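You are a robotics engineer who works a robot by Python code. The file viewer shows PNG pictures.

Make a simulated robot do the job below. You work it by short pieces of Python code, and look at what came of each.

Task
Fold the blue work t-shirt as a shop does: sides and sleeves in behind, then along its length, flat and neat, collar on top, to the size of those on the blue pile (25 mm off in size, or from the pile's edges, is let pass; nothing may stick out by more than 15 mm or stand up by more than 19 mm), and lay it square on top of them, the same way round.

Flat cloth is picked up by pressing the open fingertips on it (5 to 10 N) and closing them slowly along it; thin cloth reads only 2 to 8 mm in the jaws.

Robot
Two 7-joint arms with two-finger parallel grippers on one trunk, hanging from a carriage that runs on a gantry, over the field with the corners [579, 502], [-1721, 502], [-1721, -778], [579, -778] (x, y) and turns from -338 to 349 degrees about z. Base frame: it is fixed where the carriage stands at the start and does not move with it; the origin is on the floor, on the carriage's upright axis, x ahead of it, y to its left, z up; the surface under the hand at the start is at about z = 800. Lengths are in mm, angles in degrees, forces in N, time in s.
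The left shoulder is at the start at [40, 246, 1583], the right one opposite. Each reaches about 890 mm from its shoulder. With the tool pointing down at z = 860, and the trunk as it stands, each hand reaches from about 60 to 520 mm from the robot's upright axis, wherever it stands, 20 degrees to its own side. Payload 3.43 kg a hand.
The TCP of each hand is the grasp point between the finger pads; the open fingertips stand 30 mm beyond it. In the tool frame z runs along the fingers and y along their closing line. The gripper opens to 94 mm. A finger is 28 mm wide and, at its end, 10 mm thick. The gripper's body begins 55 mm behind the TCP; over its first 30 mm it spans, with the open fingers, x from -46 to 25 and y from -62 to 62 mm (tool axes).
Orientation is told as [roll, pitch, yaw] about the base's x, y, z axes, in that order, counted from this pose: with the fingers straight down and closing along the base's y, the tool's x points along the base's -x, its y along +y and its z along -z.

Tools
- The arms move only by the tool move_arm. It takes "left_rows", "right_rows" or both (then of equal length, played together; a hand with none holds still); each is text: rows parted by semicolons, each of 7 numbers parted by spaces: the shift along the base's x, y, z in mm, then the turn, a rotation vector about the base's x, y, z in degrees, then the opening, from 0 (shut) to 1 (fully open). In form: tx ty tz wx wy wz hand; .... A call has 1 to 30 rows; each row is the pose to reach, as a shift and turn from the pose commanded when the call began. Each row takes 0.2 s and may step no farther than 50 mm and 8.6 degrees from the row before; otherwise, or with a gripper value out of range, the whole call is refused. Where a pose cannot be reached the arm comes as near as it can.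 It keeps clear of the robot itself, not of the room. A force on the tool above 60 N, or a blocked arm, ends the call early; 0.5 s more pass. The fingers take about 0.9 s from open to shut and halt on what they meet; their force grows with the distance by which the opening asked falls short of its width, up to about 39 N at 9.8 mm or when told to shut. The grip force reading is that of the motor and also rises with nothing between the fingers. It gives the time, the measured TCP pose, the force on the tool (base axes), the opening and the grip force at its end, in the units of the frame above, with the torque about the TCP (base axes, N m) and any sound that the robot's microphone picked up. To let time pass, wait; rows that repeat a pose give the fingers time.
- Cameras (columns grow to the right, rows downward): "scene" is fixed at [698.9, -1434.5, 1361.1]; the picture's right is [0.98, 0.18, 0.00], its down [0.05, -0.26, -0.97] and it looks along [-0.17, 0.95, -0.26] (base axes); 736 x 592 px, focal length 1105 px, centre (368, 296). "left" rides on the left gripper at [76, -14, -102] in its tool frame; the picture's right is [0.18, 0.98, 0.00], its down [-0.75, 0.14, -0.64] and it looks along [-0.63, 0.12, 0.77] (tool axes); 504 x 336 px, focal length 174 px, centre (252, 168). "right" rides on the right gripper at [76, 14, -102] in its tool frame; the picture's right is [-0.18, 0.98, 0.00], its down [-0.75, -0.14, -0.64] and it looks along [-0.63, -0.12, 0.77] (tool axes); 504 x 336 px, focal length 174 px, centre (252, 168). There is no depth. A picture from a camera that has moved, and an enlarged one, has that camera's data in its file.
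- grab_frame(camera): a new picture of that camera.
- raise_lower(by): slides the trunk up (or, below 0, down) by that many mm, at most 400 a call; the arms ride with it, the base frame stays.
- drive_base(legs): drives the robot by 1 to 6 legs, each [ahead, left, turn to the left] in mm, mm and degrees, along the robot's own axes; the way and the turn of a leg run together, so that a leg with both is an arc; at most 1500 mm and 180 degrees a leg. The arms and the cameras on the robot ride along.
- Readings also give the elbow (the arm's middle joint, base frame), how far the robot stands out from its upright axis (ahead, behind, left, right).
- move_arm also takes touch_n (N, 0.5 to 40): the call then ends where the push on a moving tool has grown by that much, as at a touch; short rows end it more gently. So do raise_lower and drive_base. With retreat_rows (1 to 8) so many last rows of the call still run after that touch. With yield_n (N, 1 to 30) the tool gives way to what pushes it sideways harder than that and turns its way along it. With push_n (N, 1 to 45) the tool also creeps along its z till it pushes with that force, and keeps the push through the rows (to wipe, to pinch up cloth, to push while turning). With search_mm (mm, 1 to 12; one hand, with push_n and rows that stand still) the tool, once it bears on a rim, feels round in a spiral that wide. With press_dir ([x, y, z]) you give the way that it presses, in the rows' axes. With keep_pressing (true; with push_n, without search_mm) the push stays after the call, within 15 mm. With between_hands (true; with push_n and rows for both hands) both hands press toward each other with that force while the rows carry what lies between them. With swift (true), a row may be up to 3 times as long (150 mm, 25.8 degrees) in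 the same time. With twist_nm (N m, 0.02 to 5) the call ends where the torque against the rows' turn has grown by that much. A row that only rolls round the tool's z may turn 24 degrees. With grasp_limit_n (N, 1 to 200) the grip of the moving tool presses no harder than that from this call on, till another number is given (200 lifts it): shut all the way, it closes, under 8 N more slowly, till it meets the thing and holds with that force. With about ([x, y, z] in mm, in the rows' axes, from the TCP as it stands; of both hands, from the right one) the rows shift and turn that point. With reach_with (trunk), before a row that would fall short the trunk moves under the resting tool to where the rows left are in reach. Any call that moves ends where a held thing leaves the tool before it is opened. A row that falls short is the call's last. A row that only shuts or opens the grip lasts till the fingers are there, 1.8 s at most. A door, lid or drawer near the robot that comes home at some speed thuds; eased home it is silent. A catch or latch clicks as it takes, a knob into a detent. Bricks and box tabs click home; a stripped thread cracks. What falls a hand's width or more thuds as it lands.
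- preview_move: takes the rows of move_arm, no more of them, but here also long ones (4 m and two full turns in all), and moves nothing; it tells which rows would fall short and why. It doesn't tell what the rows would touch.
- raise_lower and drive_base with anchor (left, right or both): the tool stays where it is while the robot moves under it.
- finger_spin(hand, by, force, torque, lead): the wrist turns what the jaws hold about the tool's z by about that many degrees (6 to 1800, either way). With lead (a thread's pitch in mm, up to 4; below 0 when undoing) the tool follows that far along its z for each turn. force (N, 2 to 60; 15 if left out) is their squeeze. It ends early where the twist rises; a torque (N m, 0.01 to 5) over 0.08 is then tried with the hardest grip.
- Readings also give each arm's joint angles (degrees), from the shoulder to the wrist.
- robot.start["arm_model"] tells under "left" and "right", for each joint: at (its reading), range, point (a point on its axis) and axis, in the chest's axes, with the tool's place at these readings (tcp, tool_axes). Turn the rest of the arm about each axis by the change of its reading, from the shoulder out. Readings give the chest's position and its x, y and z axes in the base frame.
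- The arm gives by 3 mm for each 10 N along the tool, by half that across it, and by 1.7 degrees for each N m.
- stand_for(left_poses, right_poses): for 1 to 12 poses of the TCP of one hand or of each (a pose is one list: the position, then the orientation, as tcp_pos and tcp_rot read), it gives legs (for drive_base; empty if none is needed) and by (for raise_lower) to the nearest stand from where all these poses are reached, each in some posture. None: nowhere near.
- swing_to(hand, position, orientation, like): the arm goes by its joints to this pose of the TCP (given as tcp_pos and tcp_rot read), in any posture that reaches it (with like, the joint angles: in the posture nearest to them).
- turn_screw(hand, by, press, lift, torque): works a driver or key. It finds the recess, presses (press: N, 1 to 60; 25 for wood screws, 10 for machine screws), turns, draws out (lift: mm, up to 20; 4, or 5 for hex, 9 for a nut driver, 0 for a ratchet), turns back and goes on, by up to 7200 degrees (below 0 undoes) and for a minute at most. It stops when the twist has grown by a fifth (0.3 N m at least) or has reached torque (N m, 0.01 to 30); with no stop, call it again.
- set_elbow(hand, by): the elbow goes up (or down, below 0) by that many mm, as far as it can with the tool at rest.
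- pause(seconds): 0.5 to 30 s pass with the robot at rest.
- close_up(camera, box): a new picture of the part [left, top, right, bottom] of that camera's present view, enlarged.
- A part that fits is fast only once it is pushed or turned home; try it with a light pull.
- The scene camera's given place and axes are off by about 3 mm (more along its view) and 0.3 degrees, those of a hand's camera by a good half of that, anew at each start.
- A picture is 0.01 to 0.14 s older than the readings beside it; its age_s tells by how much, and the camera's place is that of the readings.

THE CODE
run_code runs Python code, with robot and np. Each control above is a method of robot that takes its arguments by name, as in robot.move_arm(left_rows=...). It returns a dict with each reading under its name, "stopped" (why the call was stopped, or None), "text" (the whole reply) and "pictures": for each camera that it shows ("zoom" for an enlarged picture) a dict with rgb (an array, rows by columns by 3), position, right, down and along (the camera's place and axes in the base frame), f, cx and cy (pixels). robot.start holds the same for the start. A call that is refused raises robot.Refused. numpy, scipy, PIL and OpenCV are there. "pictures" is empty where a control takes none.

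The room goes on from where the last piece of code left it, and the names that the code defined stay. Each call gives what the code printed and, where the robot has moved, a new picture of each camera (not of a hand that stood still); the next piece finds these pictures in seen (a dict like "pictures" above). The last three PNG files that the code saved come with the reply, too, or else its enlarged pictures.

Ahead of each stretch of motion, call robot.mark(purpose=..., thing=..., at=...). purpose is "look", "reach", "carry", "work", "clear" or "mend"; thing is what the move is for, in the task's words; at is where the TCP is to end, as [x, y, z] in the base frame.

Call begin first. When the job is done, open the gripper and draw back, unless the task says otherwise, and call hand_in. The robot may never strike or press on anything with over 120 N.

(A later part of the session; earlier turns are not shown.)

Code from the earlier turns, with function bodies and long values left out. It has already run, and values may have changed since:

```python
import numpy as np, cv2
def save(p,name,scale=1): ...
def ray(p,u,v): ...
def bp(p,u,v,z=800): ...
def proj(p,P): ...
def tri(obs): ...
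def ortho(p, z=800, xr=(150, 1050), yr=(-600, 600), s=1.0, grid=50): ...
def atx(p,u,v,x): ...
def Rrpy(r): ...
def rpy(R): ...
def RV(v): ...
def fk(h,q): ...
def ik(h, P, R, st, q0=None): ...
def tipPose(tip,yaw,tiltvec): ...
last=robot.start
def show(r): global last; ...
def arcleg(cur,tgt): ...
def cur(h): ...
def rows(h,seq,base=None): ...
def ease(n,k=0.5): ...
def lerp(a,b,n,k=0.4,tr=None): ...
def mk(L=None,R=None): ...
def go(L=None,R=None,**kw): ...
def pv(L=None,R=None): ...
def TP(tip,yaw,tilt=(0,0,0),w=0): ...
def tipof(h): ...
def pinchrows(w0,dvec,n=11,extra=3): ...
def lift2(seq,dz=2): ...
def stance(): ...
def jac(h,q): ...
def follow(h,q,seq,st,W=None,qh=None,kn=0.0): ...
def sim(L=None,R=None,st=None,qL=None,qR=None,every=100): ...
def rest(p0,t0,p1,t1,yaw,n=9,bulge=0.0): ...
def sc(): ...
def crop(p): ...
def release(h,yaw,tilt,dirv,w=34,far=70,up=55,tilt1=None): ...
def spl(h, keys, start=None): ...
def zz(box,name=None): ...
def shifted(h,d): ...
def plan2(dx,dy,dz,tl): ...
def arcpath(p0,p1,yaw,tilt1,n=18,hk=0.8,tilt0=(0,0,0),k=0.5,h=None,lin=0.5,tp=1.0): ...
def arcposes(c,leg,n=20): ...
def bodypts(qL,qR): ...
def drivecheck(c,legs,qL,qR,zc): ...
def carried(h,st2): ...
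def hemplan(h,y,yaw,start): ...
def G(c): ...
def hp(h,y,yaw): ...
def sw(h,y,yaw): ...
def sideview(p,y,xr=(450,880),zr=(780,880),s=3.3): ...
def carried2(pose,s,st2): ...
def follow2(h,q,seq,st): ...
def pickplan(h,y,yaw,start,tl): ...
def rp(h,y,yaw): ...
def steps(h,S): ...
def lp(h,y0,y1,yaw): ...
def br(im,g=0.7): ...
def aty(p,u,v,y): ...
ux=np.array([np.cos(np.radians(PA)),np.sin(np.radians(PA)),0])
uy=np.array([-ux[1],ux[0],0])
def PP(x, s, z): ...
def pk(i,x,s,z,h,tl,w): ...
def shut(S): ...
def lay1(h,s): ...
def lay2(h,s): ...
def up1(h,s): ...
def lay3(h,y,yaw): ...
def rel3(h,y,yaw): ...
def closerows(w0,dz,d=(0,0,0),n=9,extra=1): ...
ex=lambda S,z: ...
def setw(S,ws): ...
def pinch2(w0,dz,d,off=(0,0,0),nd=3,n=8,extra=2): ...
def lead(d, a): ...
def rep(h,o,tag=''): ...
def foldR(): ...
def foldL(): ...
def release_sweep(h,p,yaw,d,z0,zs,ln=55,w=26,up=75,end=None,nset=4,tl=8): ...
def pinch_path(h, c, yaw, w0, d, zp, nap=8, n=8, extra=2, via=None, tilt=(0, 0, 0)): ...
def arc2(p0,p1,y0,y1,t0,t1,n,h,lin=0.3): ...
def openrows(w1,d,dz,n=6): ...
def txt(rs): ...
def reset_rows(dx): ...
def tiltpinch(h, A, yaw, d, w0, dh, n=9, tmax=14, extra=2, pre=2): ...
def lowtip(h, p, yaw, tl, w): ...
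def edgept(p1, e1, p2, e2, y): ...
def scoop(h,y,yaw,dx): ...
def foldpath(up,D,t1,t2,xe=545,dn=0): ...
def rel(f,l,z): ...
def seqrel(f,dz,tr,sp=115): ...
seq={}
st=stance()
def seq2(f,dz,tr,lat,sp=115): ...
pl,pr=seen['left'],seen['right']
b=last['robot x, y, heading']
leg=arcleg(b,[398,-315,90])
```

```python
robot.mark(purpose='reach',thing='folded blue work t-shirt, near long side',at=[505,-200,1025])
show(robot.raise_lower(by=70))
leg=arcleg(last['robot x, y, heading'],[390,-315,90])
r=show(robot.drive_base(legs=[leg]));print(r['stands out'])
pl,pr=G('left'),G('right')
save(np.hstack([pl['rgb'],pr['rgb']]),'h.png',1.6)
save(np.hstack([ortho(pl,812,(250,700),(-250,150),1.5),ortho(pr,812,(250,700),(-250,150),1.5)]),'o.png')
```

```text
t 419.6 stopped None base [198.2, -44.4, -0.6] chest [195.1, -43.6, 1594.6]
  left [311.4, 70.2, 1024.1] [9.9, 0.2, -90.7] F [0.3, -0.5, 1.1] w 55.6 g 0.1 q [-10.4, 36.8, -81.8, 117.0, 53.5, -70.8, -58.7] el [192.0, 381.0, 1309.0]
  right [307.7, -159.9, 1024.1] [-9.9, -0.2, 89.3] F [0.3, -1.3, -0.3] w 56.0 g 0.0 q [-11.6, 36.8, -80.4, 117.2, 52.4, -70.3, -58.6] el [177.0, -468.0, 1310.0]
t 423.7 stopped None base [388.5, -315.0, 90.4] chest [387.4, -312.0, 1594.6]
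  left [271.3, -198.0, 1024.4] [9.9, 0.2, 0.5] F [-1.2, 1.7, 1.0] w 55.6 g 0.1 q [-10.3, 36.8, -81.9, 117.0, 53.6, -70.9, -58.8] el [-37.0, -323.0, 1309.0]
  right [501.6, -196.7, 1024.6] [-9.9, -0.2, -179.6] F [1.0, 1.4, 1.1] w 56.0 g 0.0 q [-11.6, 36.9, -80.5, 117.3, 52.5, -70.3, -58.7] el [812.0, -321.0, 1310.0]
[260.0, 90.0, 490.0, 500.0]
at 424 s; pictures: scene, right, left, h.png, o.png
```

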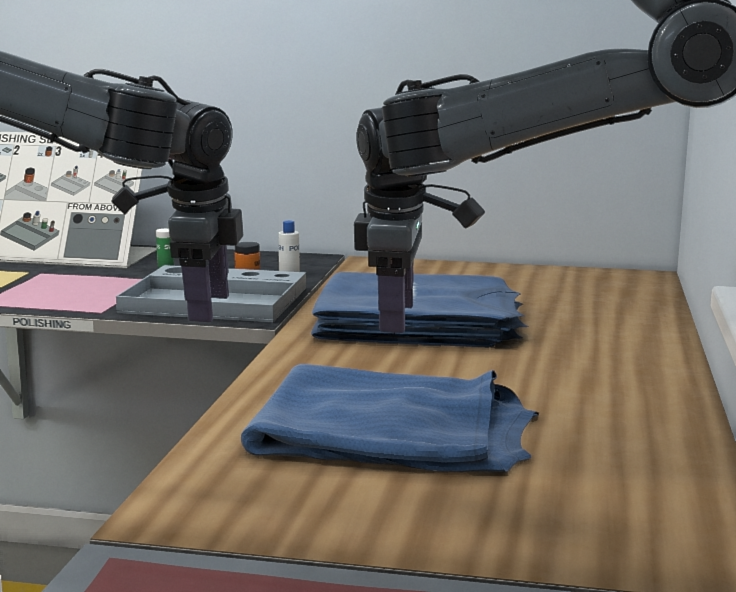

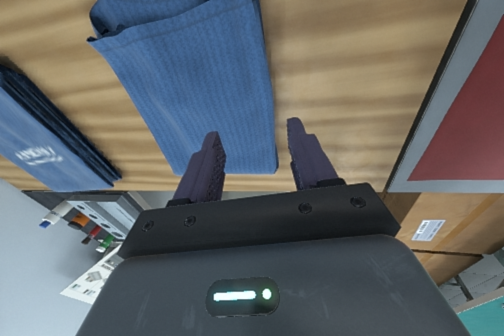

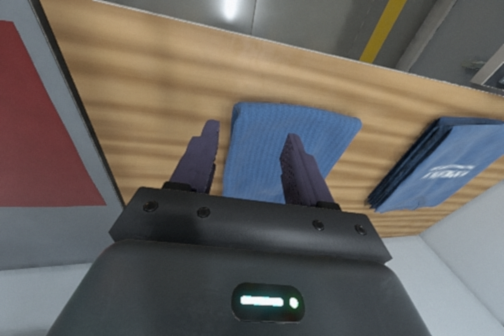

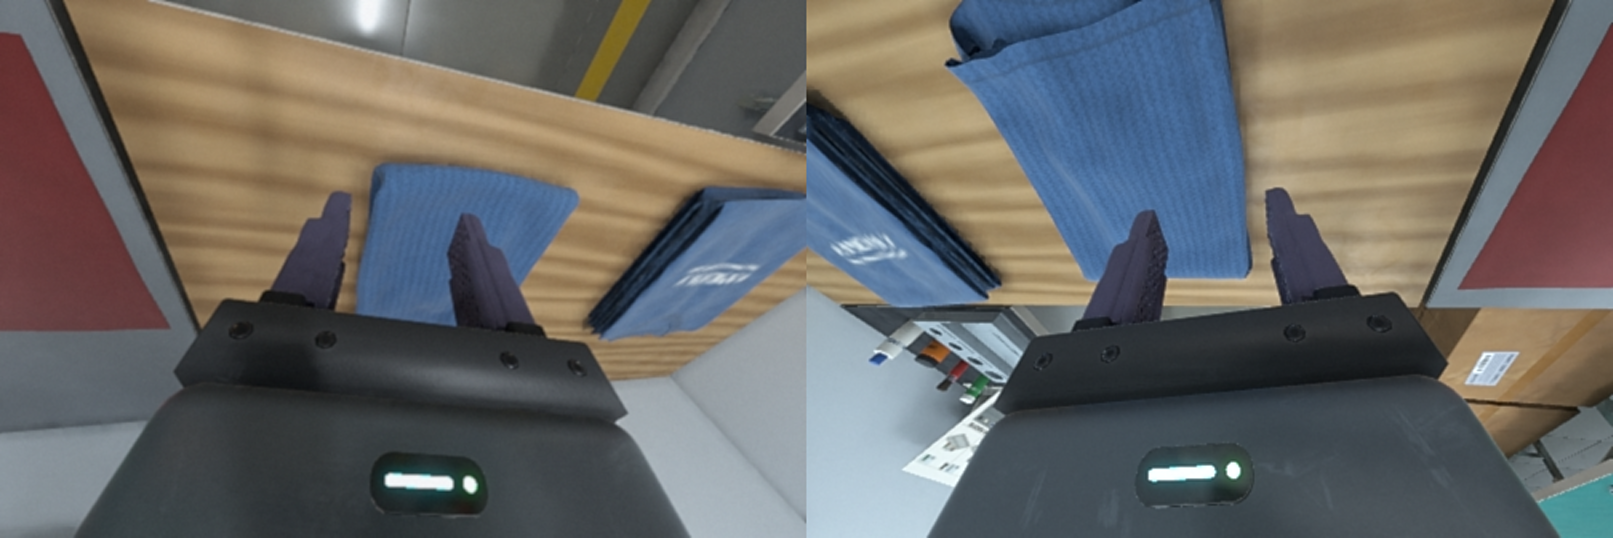

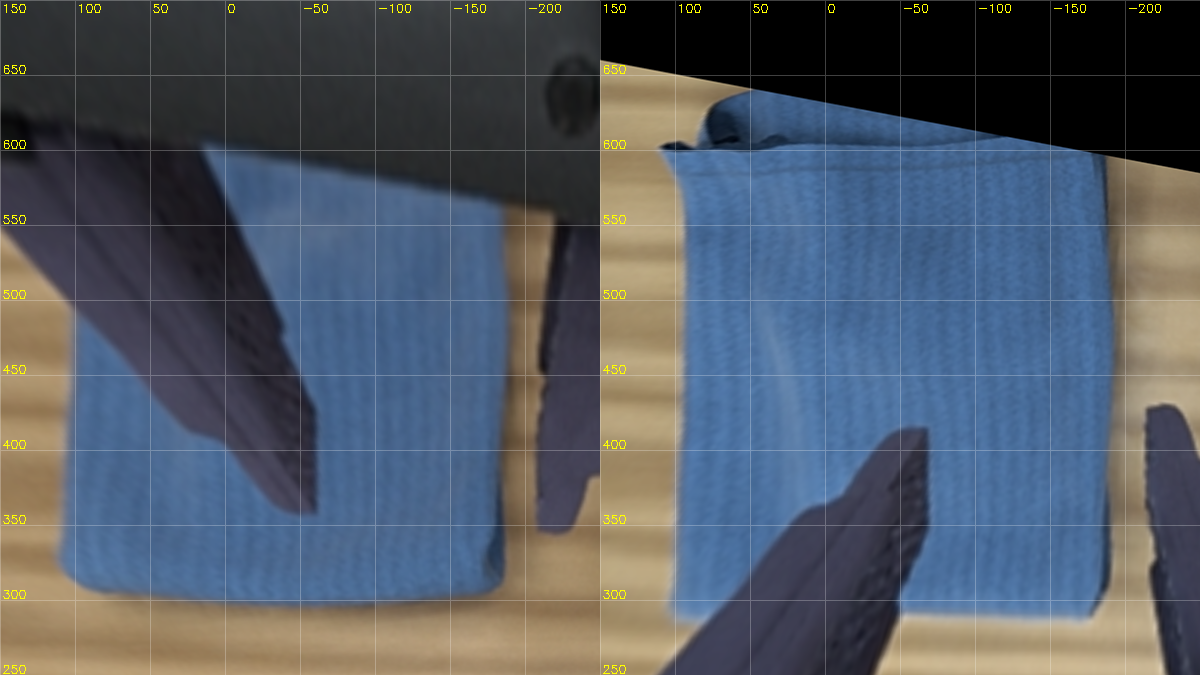

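```python
def scoop_pose(A,yaw,w,dz=0,dh=7.6,tmax=20,wmin=12):
    we=max(w,wmin);th=min(np.degrees(np.arcsin(dh/(we+10))),tmax);t=np.radians(th)
    c=np.array(A,float)-np.array([0,np.cos(t),np.sin(t)])*we/2+[0,0,dz]
    return (c,yaw,(th,0,0),w)
AA={'left':(356,-145,806.2),'right':(579,-146,806.2)};YW={'left':0,'right':180}
seq={}
for h in AA:
    seq[h]=spl(h,[(8,*scoop_pose(AA[h],YW[h],54,48)),(11,*scoop_pose(AA[h],YW[h],54,14)),(14,*scoop_pose(AA[h],YW[h],54,2)),(15,*scoop_pose(AA[h],YW[h],54,0))])
    print(steps(h,seq[h]));rep(h,follow2(h,last[h+'_joint angles'],seq[h],stance()))
if 'every row' in pv(seq['left'],seq['right']):
    robot.mark(purpose='reach',thing='folded blue work t-shirt, near long side',at=seq['right'][-1][0].round().tolist())
    go(seq['left'],seq['right'])
    print(last['stands out'],tipof('left'),tipof('right'))
    z=zz([230,340,570,500]); save(z,'z.png',1.4)
    a=robot.close_up(camera='left',box=[150,40,350,200])['pictures']['zoom'];b=robot.close_up(camera='right',box=[150,40,350,200])['pictures']['zoom']
    save(np.hstack([a['rgb'],b['rgb']]),'h.png',1.5)
```

```text
(np.float64(28.7), np.float64(0.4))
    left err 0.0 marg [ 52.  31.  70.  32.  37.  45. 116.] elbow max x 122 max y -330 min x -17 min z 1260 wrist max x 356 end q [-12.   8. -61.  66.  19. -49. -45.]
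(np.float64(27.7), np.float64(0.4))
    right err 0.0 marg [ 42.  50.  78.  29.  47.  49. 121.] elbow max x 820 max y -347 min x 768 min z 1292 wrist max x 626 end q [-19.  27. -50.  79.   5. -43. -38.]
every row is in reach
t 427.0 stopped None base [388.2, -315.1, 90.4] chest [387.1, -312.2, 1594.9]
  left [356.5, -175.6, 834.6] [7.2, 0.2, 0.1] F [-3.0, -1.4, 9.0] w 55.6 g 0.0 q [-11.6, 8.2, -61.8, 66.7, 19.7, -48.9, -44.1] el [120.0, -328.0, 1260.0]
  right [578.7, -176.9, 834.3] [-7.0, 0.2, 179.7] F [2.7, -0.3, 5.3] w 56.0 g 0.2 q [-18.1, 27.7, -51.0, 79.3, 5.2, -42.8, -36.8] el [770.0, -347.0, 1293.0]
[260.0, 120.0, 350.0, 470.0] [ 356.38954393 -171.84019005  804.83674029] [ 578.82308066 -173.24451404  804.52379686]
at 427 s; pictures: scene, right, left, z.png, h.png
```

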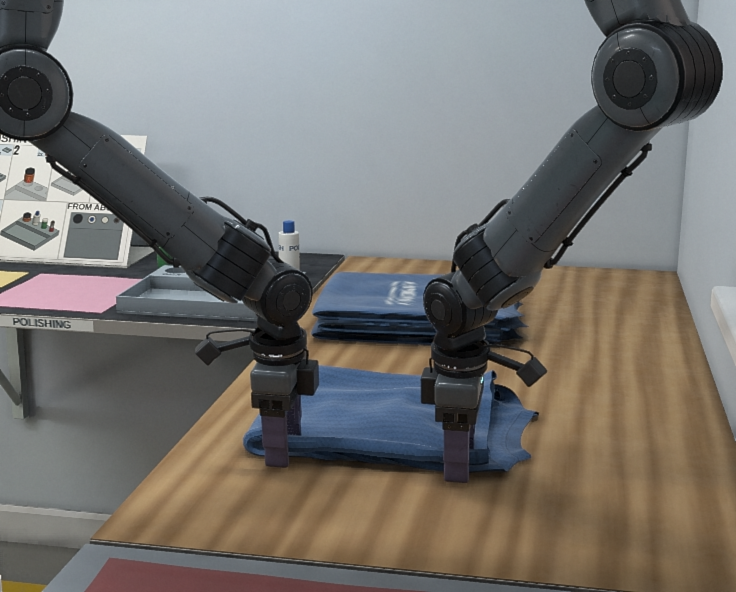

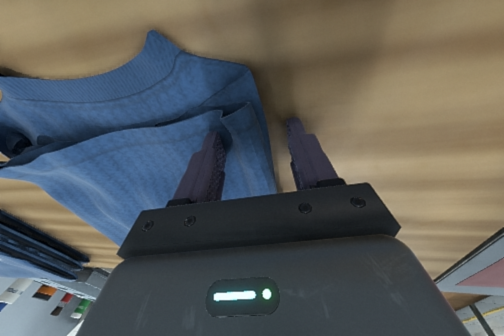

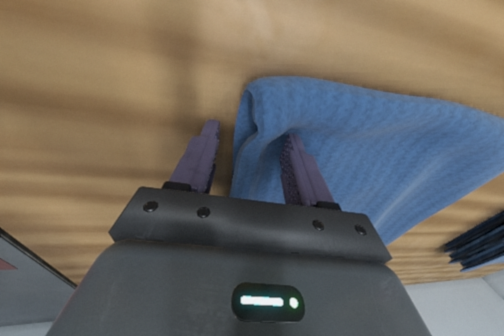

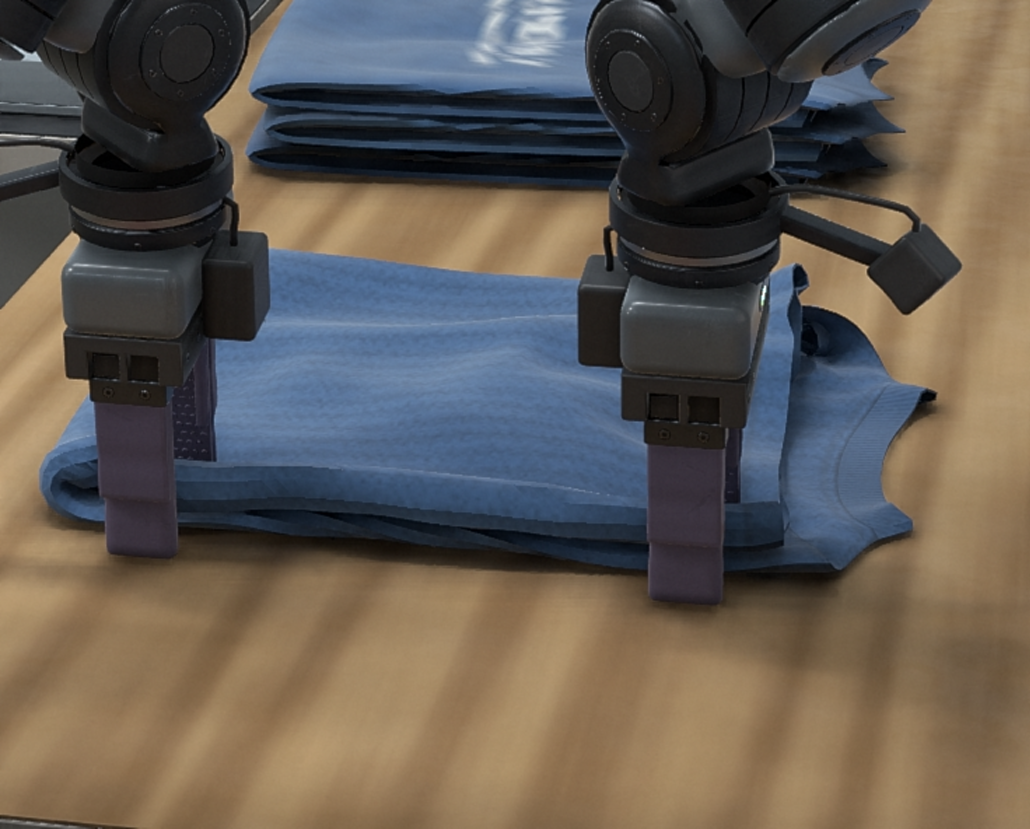

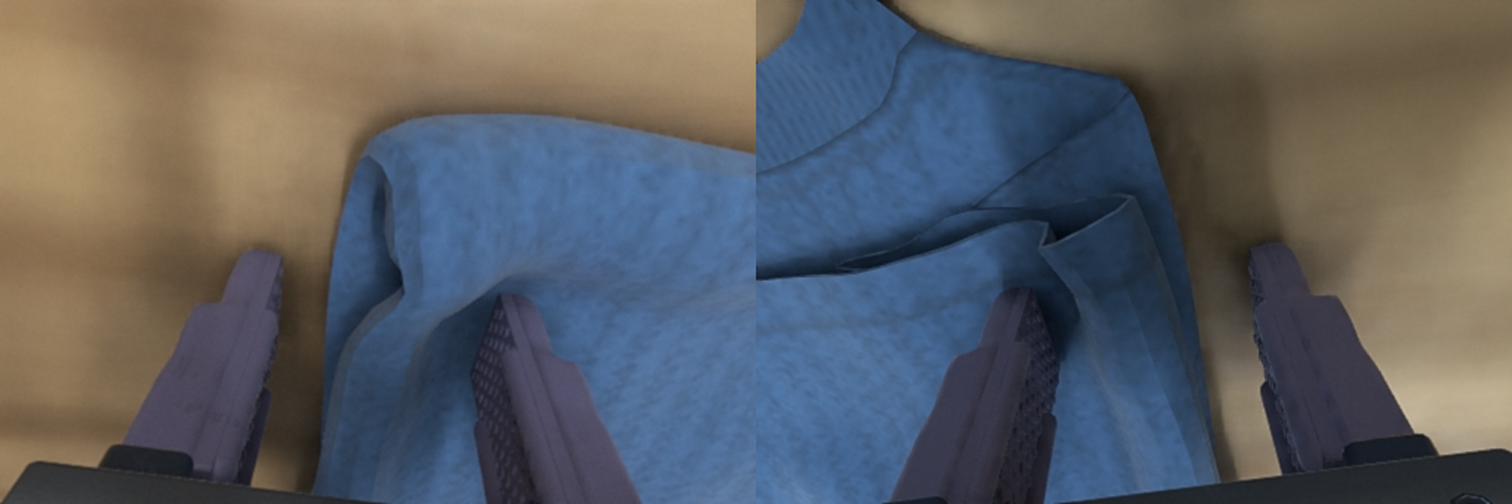

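```python
kw={}
for h in AA:
    A=np.array(AA[h])+([0,0,0] if h=='left' else [0,0,-0.7])
    ws=list(np.linspace(51,15,9))+[0,0,0,0]
    S=[TP(*scoop_pose(A,YW[h],w)) for w in ws]
    kw[h+'_rows']=rows(h,S,base=seq[h][-1]);seq[h]=S
robot.mark(purpose='reach',thing='folded blue work t-shirt: grip its near edge through all layers',at=seq['right'][-1][0].round().tolist())
show(robot.move_arm(**kw))
print(tipof('left'),tipof('right'))
z=zz([230,340,570,500]); save(z,'z.png',1.4)
a=robot.close_up(camera='left',box=[150,40,350,200])['pictures']['zoom'];b=robot.close_up(camera='right',box=[150,40,350,200])['pictures']['zoom']
save(np.hstack([a['rgb'],b['rgb']]),'h.png',1.5)
```

```text
t 430.2 stopped None base [388.3, -315.0, 90.4] chest [387.2, -312.0, 1594.7]
  left [357.9, -159.4, 835.7] [20.6, -0.3, -0.3] F [1.8, 0.5, 7.9] w 10.6 g 9.3 q [-10.2, 8.0, -70.8, 62.3, 34.0, -38.1, -44.8] el [123.0, -324.0, 1259.0]
  right [577.4, -161.5, 835.0] [-20.3, -0.2, -179.8] F [0.4, -1.5, 11.2] w 9.6 g 12.3 q [-18.1, 27.3, -58.0, 76.1, 23.1, -31.4, -42.3] el [765.0, -351.0, 1292.0]
[ 358.10230011 -148.84566511  807.61859887] [ 577.26545436 -151.0923367   806.86350338]
at 431 s; pictures: scene, right, left, z.png, h.png
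```

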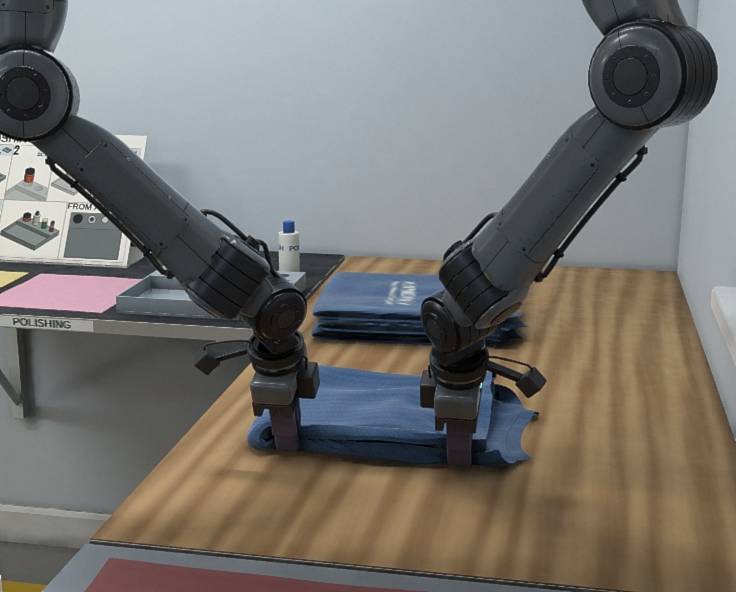

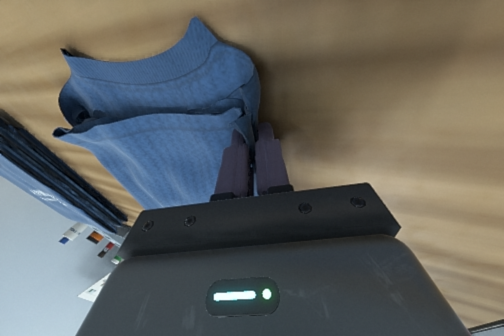

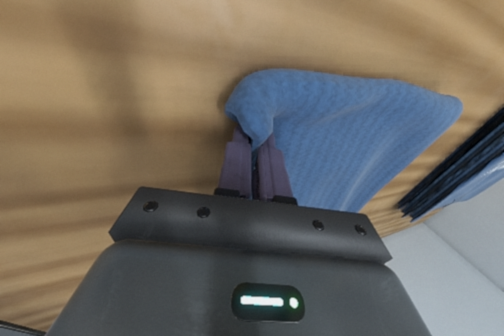

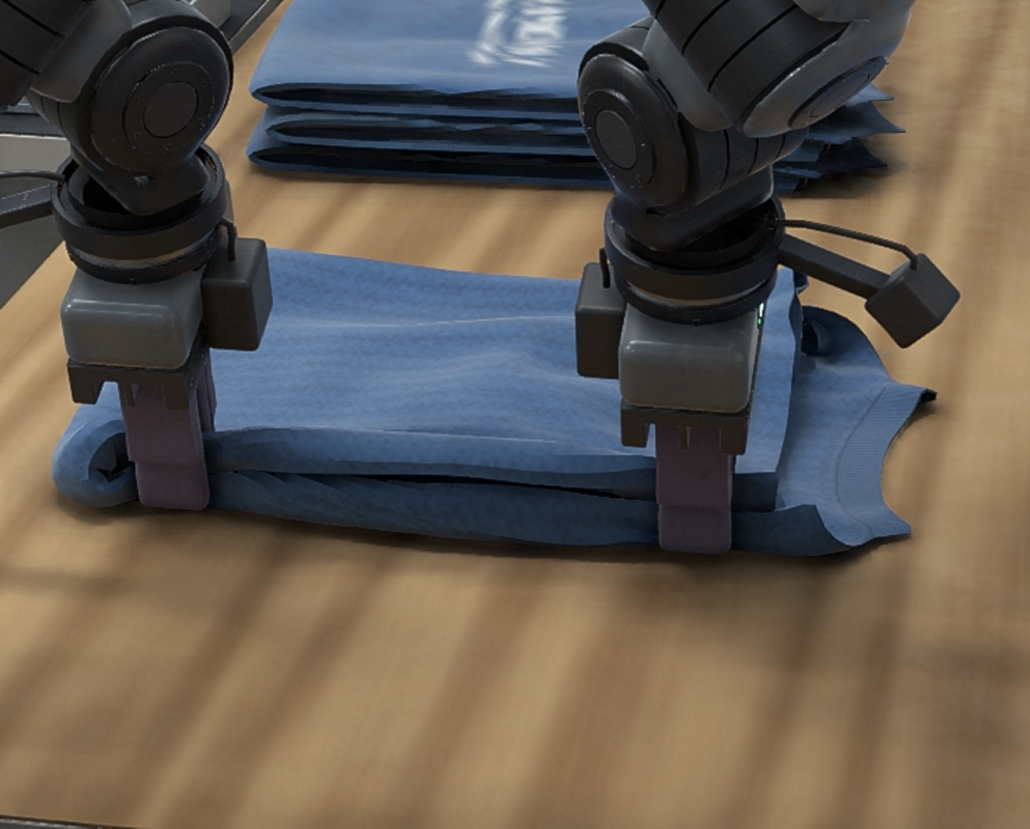

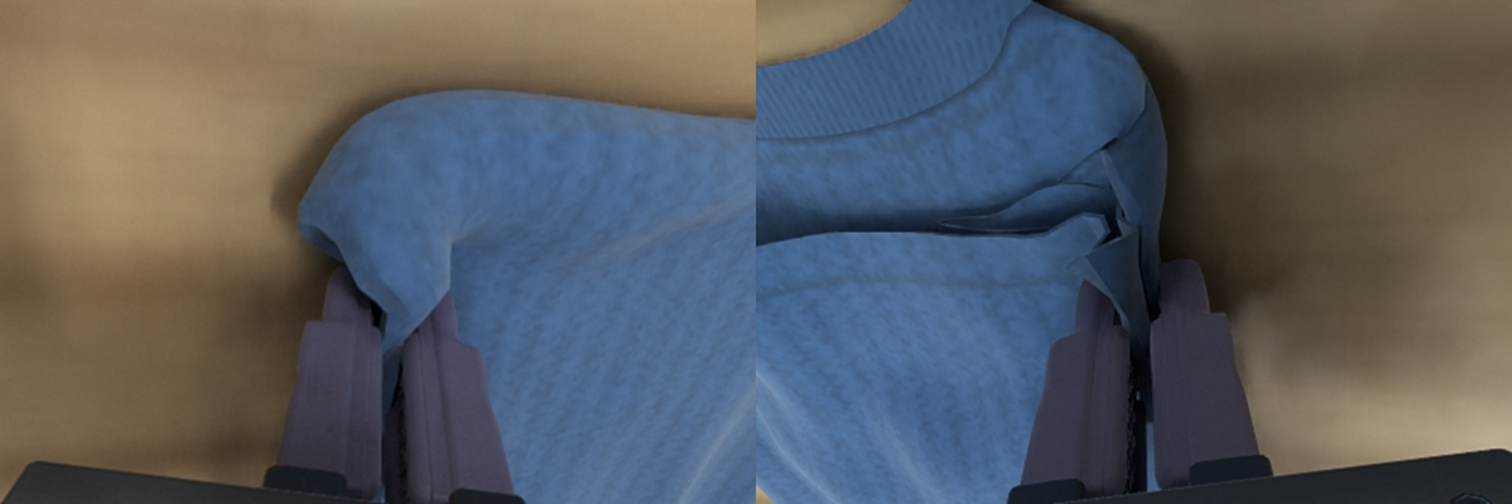

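```python
S={}
for h in AA:
    t=tipof(h);x=t[0]
    S[h]=shut(spl(h,[(2,(x,-148,813),YW[h],(19,0,0),0),(7,(x,-134,850),YW[h],(6,0,0),0),(13,(x-1,-98,893),YW[h],(-14,0,0),0),(19,(x-3,-62,910),YW[h],(-32,0,0),0)]))
    print(steps(h,S[h]));rep(h,follow2(h,last[h+'_joint angles'],S[h],stance()))
ext={h:S[h]+shut(spl(h,[(6,(tipof(h)[0]-3,-55,868),YW[h],(-42,0,0),0),(9,(tipof(h)[0]-3,-20,905),YW[h],(-35,0,0),0)],start=S[h][-1])) for h in AA}
pv(ext['left'],ext['right'])
if 'every row' in pv(S['left'],S['right']):
    robot.mark(purpose='carry',thing='folded blue work t-shirt: roll it over, collar side up',at=S['right'][-1][0].round().tolist())
    go(S['left'],S['right'])
    print(last['stands out'],tipof('left'),tipof('right'))
    z=zz([230,300,570,500]); save(z,'z.png',1.4)
```

```text
(np.float64(11.4), np.float64(3.3))
    left err 0.0 marg [ 53.  11.  77.  59.  50.  18. 109.] elbow max x 221 max y -236 min x 104 min z 1258 wrist max x 358 end q [  1. -12. -17.  61.  -7. -97. -63.]
(np.float64(11.4), np.float64(3.3))
    right err 0.0 marg [ 47.  17.  89.  53.  24.  13. 130.] elbow max x 786 max y -235 min x 606 min z 1255 wrist max x 643 end q [   1.   -6.   11.   65.  -58. -102.  -38.]
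left hand would fall short: row 25, 26 (row 25: the arm is stretched; short by 6.0 mm and 3.0 degrees; another posture of the arm reaches the last pose; with reach_with the robot looks for a place from which the rows are in reach)
every row is in reach
t 436.1 stopped None base [388.2, -315.1, 90.4] chest [387.1, -312.2, 1594.4]
  left [353.1, -48.0, 932.5] [-32.4, 0.4, -0.1] F [1.7, -1.7, -0.1] w 7.2 g 23.7 q [12.6, -10.1, -11.5, 43.7, -63.9, -89.4, -11.1] el [205.0, -171.0, 1277.0]
  right [575.7, -47.1, 932.5] [32.3, 0.4, -179.9] F [-1.8, -1.9, 2.6] w 7.6 g 19.9 q [1.1, -5.0, 10.0, 63.8, -57.7, -101.6, -38.0] el [608.0, -233.0, 1257.0]
[430.0, 90.0, 310.0, 310.0] [352.89511027 -64.07447073 907.17077951] [575.90500813 -63.13023709 907.14276296]
at 436 s; pictures: scene, right, left, z.png
```

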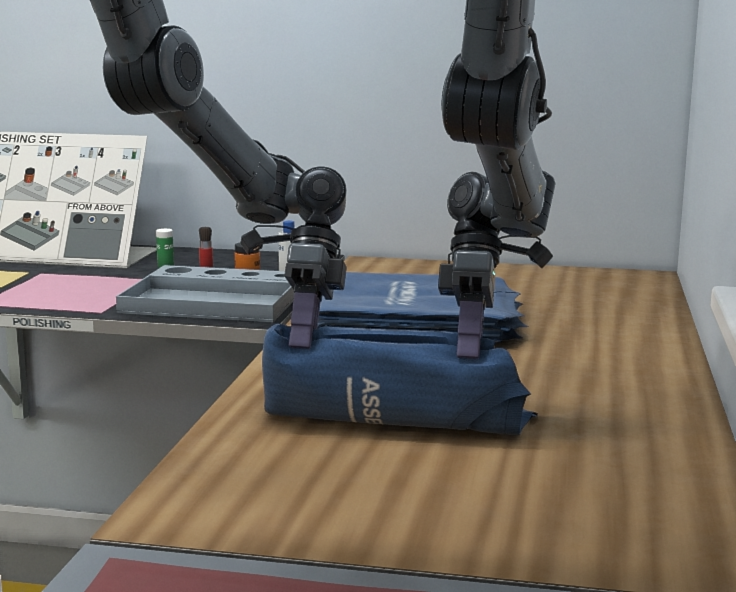

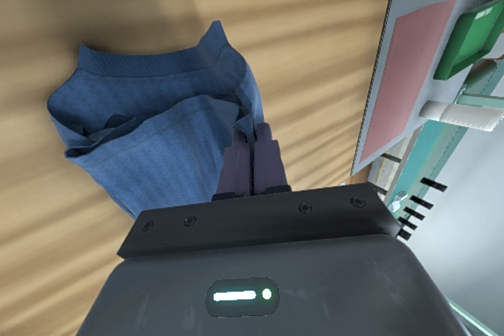

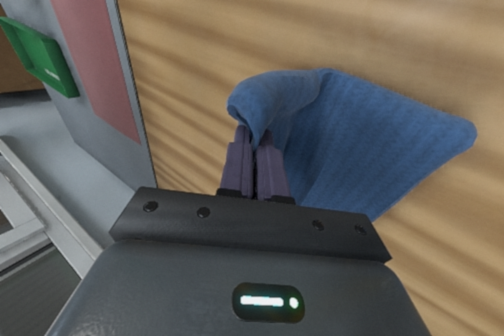

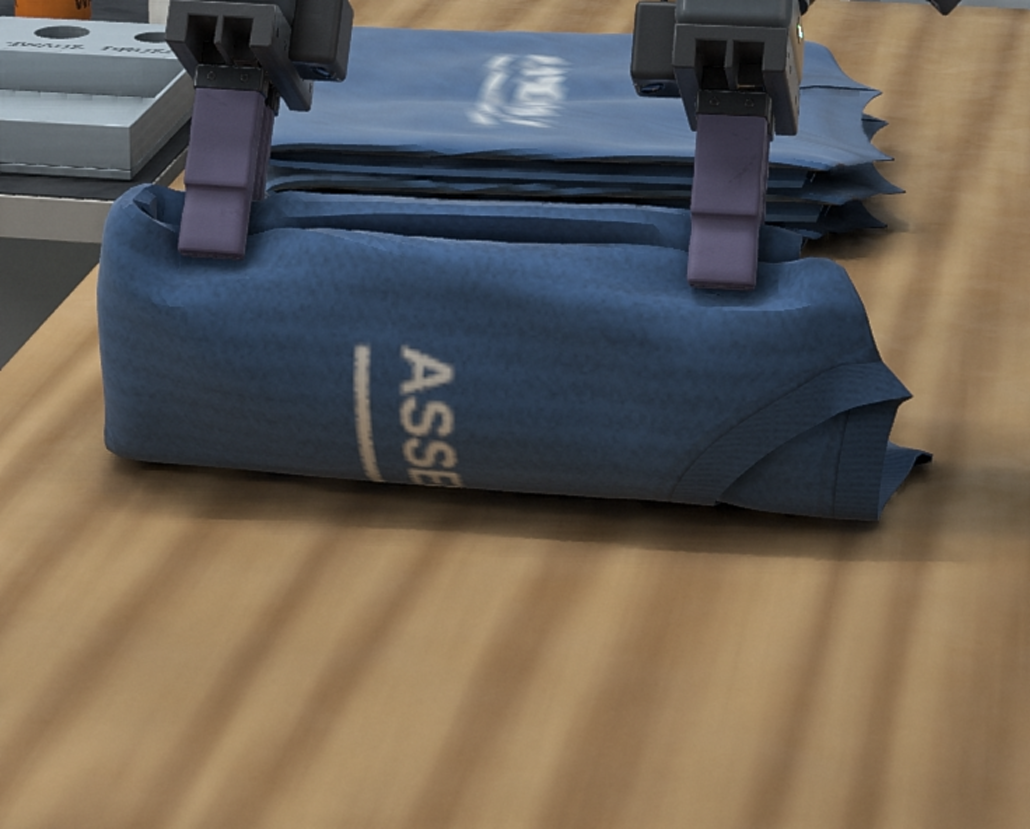

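```python
def base_for(mid,head):
    b=last['robot x, y, heading'];m=(tipof('left')+tipof('right'))[:2]/2
    v=(RV([0,0,head-b[2]])@np.r_[m-np.array(b[:2]),0])[:2]
    return [mid[0]-v[0],mid[1]-v[1],head]
tg=base_for((442,325),92.4);leg=arcleg(last['robot x, y, heading'],tg);print(tg,leg)
drivecheck(last['robot x, y, heading'],[leg],last['left_joint angles'],last['right_joint angles'],1594)
robot.mark(purpose='carry',thing='folded blue work t-shirt: roll it over toward the pile',at=[553,345,932])
show(robot.drive_base(legs=[leg]))
print(tipof('left'),tipof('right'))
z=zz([260,260,570,450]); save(z,'z.png',1.4)
```

```text
[np.float64(374.6235010907904), np.float64(70.99621576756948), 92.4] [386.3322791666972, 4.139484814514213, 2.0]
base x 375.0 388.0 y -315.0 71.0
   left_elbow max x [ 207. -174. 1276.] max y 206.0 end [ 188.  206. 1276.]
   left_wrist max x [ 355.   51. 1092.] max y 436.0 end [ 329.  436. 1092.]
   left_tip max x [354. -67. 907.] max y 318.0 end [332. 318. 907.]
   left_cam max x [ 260.    4. 1019.] max y 386.0 end [ 235.  386. 1019.]
   right_elbow max x [ 610. -236. 1257.] max y 158.0 end [ 593.  158. 1257.]
   right_wrist max x [ 576.   52. 1093.] max y 444.0 end [ 550.  444. 1093.]
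   right_tip max x [577. -66. 907.] max y 327.0 end [555. 327. 907.]
   right_cam max x [ 672.    5. 1019.] max y 400.0 end [ 647.  400. 1019.]
t 440.0 stopped None base [374.4, 79.2, 92.6] chest [373.4, 82.4, 1595.2]
  left [330.6, 345.3, 932.1] [-32.7, 0.4, 1.8] F [0.5, -0.3, -0.1] w 7.2 g 23.7 q [19.2, -8.0, -20.6, 35.1, -73.0, -78.8, 1.3] el [178.0, 252.0, 1289.0]
  right [552.7, 353.5, 932.0] [32.3, 0.4, -178.0] F [-1.3, -1.9, 2.2] w 7.6 g 19.3 q [1.1, -4.8, 9.7, 63.5, -57.5, -101.2, -37.9] el [593.0, 169.0, 1258.0]
[330.93292355 329.0952517  906.85529175] [553.43638079 337.48537316 906.64276296]
at 440 s; pictures: scene, right, left, z.png
```

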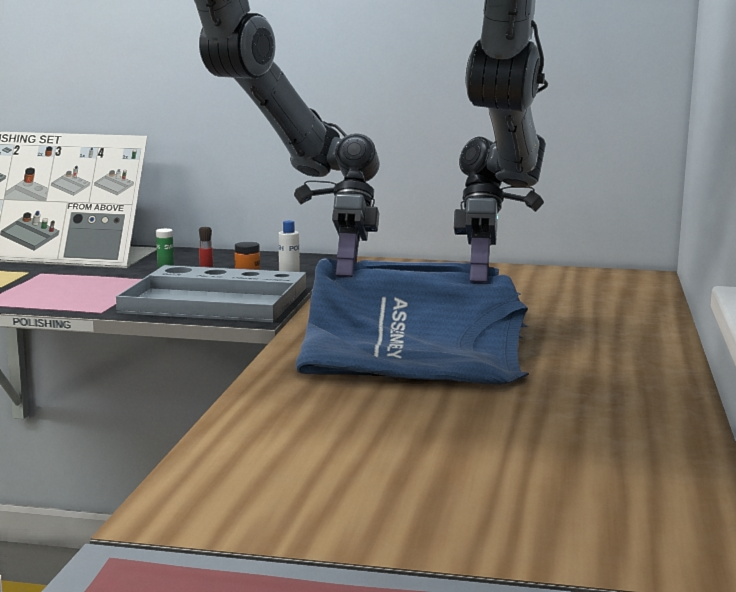

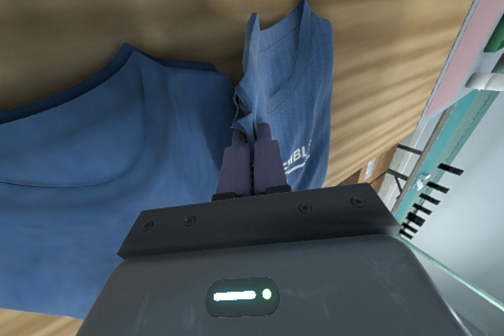

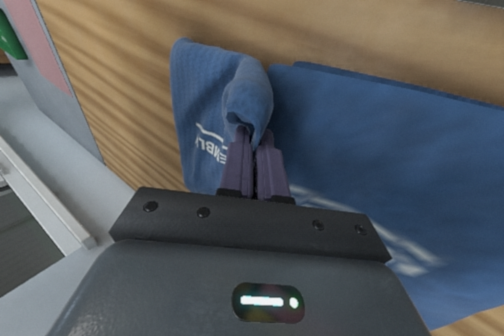

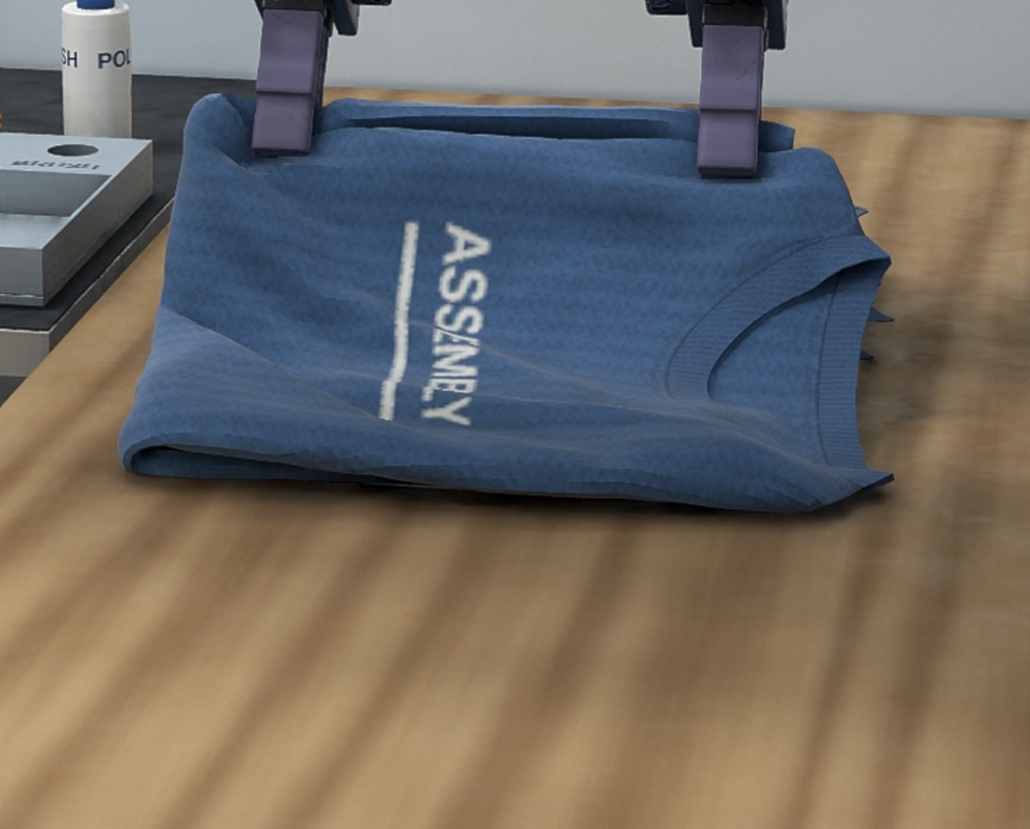

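```python
p=G('scene')
for uv in [(299,373),(350,376),(400,378),(450,381),(505,384),(527,375)]: print(uv,bp(p,*uv,z=803).round())
z=zz([285,330,415,400]); z2=zz([410,330,540,400]); save(np.vstack([np.clip(255*(z['rgb']/255.)**0.6,0,255),np.clip(255*(z2['rgb']/255.)**0.6,0,255)]),'z.png',1.4)
a=robot.close_up(camera='left',box=[140,20,300,200])['pictures']['zoom'];b=robot.close_up(camera='right',box=[200,0,360,180])['pictures']['zoom']
save(np.hstack([a['rgb'],b['rgb']]),'h.png',2)
```

```text
(299, 373) [302. 138. 803.]
(350, 376) [382. 138. 803.]
(400, 378) [459. 143. 803.]
(450, 381) [536. 143. 803.]
(505, 384) [618. 144. 803.]
(527, 375) [649. 192. 803.]
at 440 s; pictures: z.png
```

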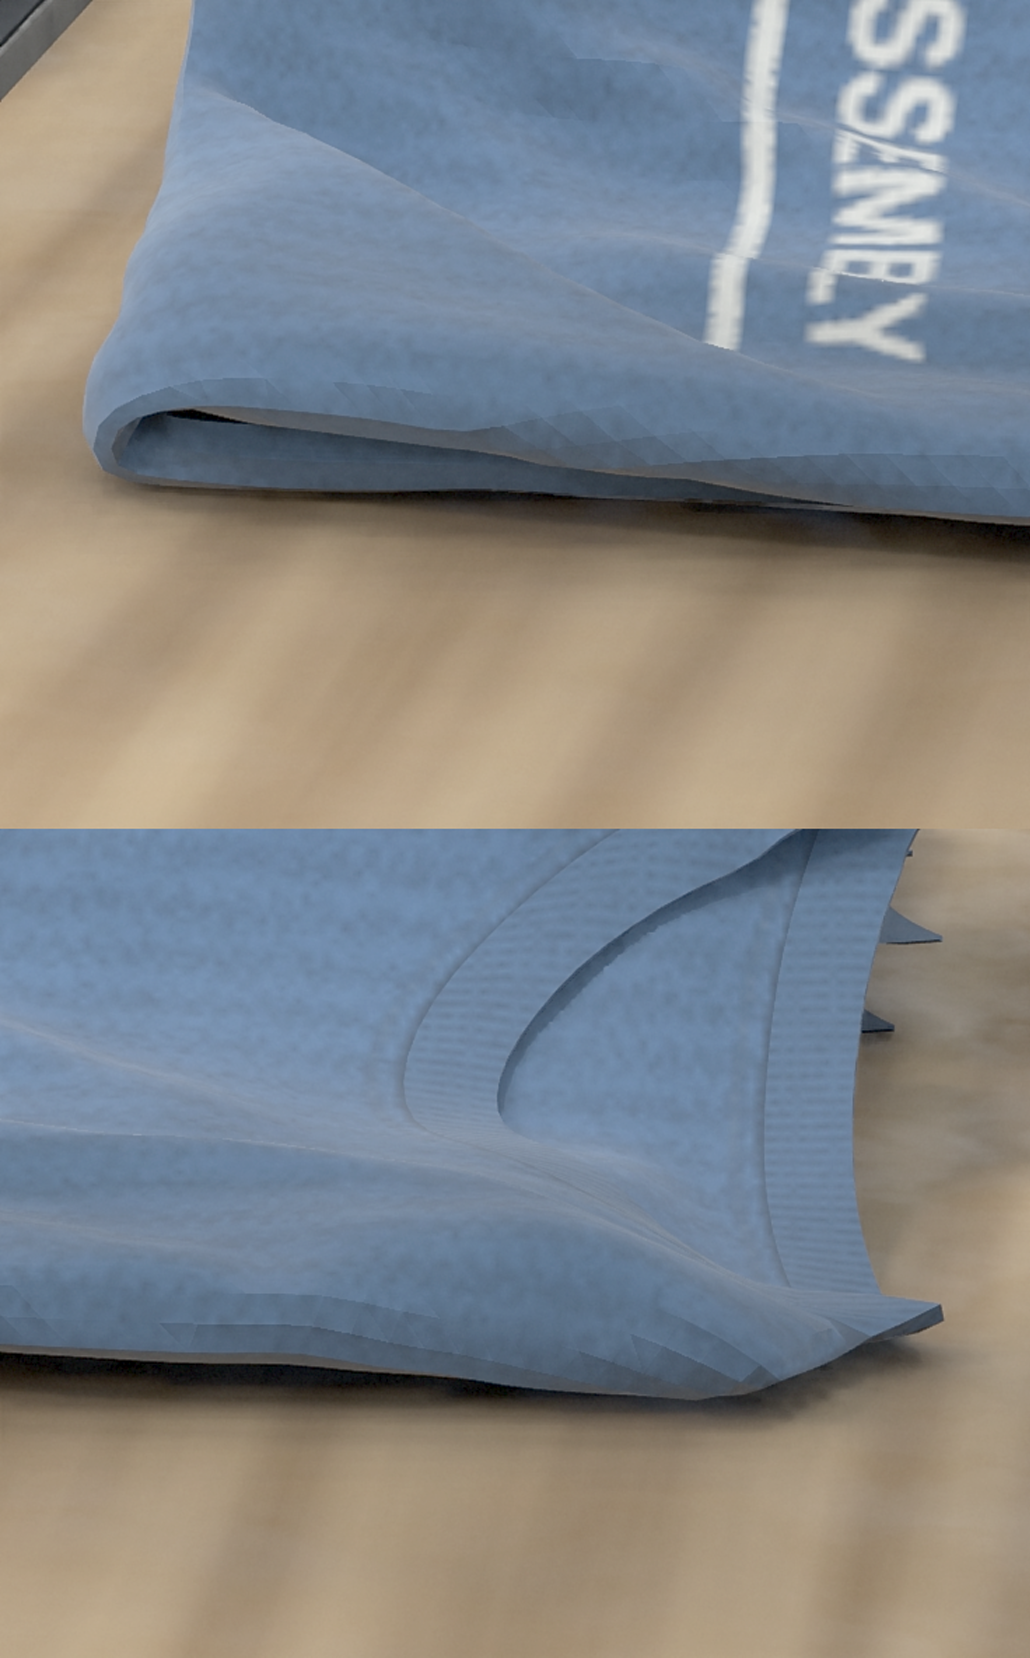

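```python
tg=base_for((429,538),94.4);leg=arcleg(last['robot x, y, heading'],tg);print(tg,leg)
drivecheck(last['robot x, y, heading'],[leg],last['left_joint angles'],last['right_joint angles'],1594)
robot.mark(purpose='carry',thing='folded blue work t-shirt: draw it onto the blue pile',at=[539,562,932])
show(robot.drive_base(legs=[leg]))
print(tipof('left'),tipof('right'))
z=zz([290,230,550,370]); save(z,'z.png',1.4)
```

```text
[np.float64(369.2299650546927), np.float64(281.90589842186534), 94.4] [202.65176776008707, -7.214803959047388, 1.8000000000000114]
base x 369.0 374.0 y 79.0 282.0
   left_elbow max x [ 178.  248. 1288.] max y 444.0 end [ 168.  444. 1288.]
   left_wrist max x [ 329.  445. 1091.] max y 646.0 end [ 312.  646. 1091.]
   left_tip max x [332. 326. 906.] max y 527.0 end [319. 527. 906.]
   left_cam max x [ 235.  394. 1018.] max y 592.0 end [ 220.  592. 1018.]
   right_elbow max x [ 594.  167. 1257.] max y 376.0 end [ 586.  376. 1257.]
   right_wrist max x [ 548.  452. 1091.] max y 660.0 end [ 531.  660. 1091.]
   right_tip max x [554. 335. 905.] max y 543.0 end [541. 543. 905.]
   right_cam max x [ 645.  409. 1018.] max y 620.0 end [ 630.  620. 1018.]
t 442.1 stopped None base [371.3, 282.7, 94.1] chest [368.4, 283.1, 1595.3]
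  left [317.2, 544.9, 932.3] [-32.6, 0.4, 3.6] F [-0.3, -0.8, 0.2] w 7.2 g 23.3 q [19.2, -8.0, -20.6, 35.1, -73.0, -78.8, 1.3] el [167.0, 446.0, 1289.0]
  right [538.9, 560.0, 932.0] [32.2, 0.4, -176.2] F [-2.1, 1.0, 1.3] w 7.6 g 19.8 q [1.1, -4.8, 9.6, 63.5, -57.5, -101.1, -37.9] el [585.0, 377.0, 1258.0]
[318.03879771 528.75769184 907.02704399] [540.13630889 544.06060346 906.61482365]
at 443 s; pictures: scene, right, left, z.png
```

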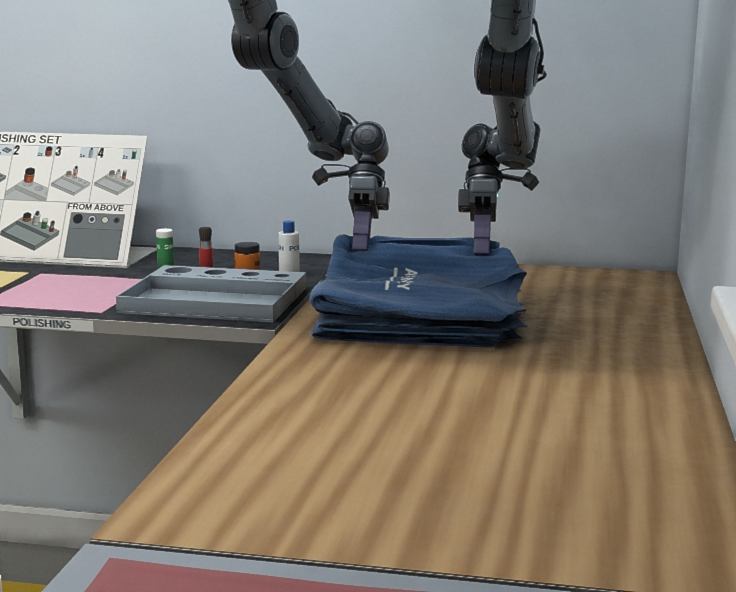

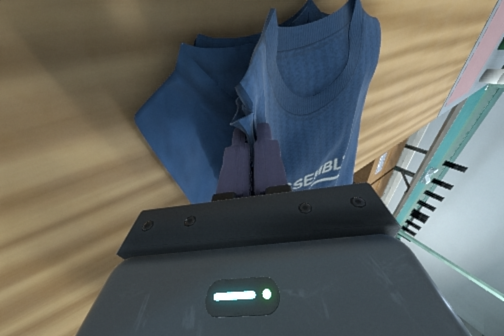

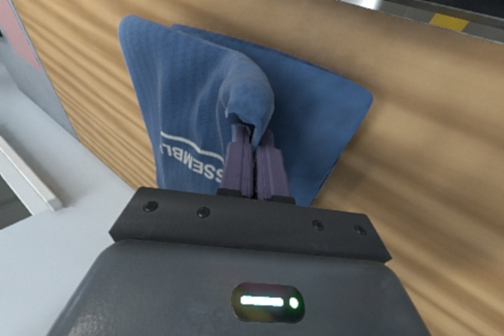

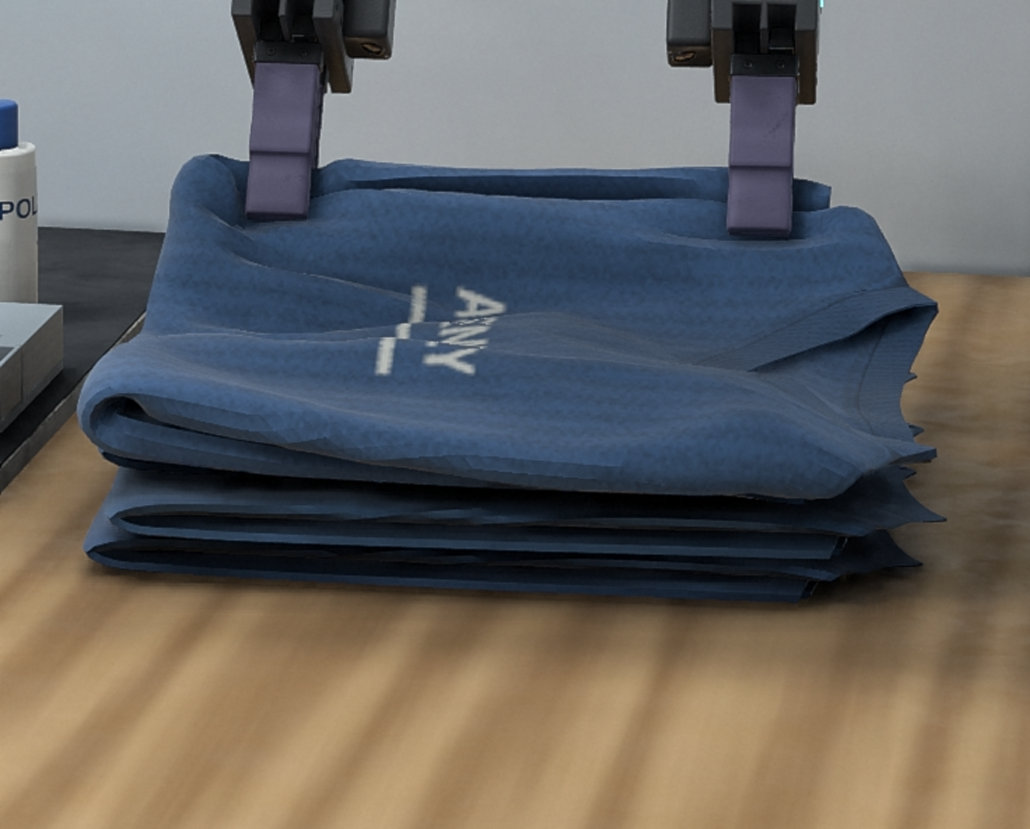

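```python
pl,pr,p=G('left'),G('right'),G('scene')
def orthoP(p,z,xr=(220,680),sr=(-200,200),s=2.0,box=True):
    xs=np.arange(xr[1],xr[0],-1/s);ss=np.arange(sr[1],sr[0],-1/s)
    X,S_=np.meshgrid(xs,ss,indexing='ij')
    P=np.array([400,448,z])+ux*((X-400)/ux[0])[...,None]+uy*S_[...,None]
    uv=proj(p,P).astype(np.float32)
    im=cv2.remap(np.ascontiguousarray(p['rgb']).astype(np.uint8),uv[...,0]-.5,uv[...,1]-.5,cv2.INTER_CUBIC)
    im=np.clip(255*(im/255.)**0.8,0,255).astype(np.uint8);ov=im.copy()
    for x in range(int(np.ceil(xr[0]/50)*50),xr[1],50):
        r=int((xr[1]-x)*s);cv2.line(ov,(0,r),(im.shape[1],r),(255,255,255),1)
    for v in range(int(np.ceil(sr[0]/50)*50),sr[1],50):
        c=int((sr[1]-v)*s);cv2.line(ov,(c,0),(c,im.shape[0]),(255,255,255),1)
    im=cv2.addWeighted(ov,.2,im,.8,0)
    for x in range(int(np.ceil(xr[0]/50)*50),xr[1],50): cv2.putText(im,str(x),(2,int((xr[1]-x)*s)-2),0,.4,(255,255,0),1)
    for v in range(int(np.ceil(sr[0]/50)*50),sr[1],50): cv2.putText(im,str(v),(int((sr[1]-v)*s)+2,12),0,.4,(255,255,0),1)
    if box: cv2.rectangle(im,(int((sr[1]-139)*s),int((xr[1]-627)*s)),(int((sr[1]+139)*s),int((xr[1]-267)*s)),(255,80,80),1)
    return im
def toP(X):
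    d=np.array(X,float)-[400,448,0];return np.array([400+(d@ux)*ux[0],d@uy,X[2]]).round(1)
save(np.hstack([orthoP(pl,853,s=1.8),orthoP(pr,853,s=1.8)]),'o.png')
a=robot.close_up(camera='left',box=[90,0,250,120])['pictures']['zoom'];b=robot.close_up(camera='right',box=[250,0,410,120])['pictures']['zoom']
save(np.hstack([a['rgb'],b['rgb']]),'h.png',1.5)
zs=zz([295,270,375,340]);zs2=zz([460,270,540,340]);save(np.hstack([zs['rgb'],zs2['rgb']]),'z.png',1)
print(a['rgb'].shape,zs['rgb'].shape,toP(tipof('left')),toP(tipof('right')))
```

```text
(336, 504, 3) (592, 736, 3) [324.1  86.3 907. ] [546.1  86.1 906.6]
at 443 s; pictures: o.png, h.png, z.png
```

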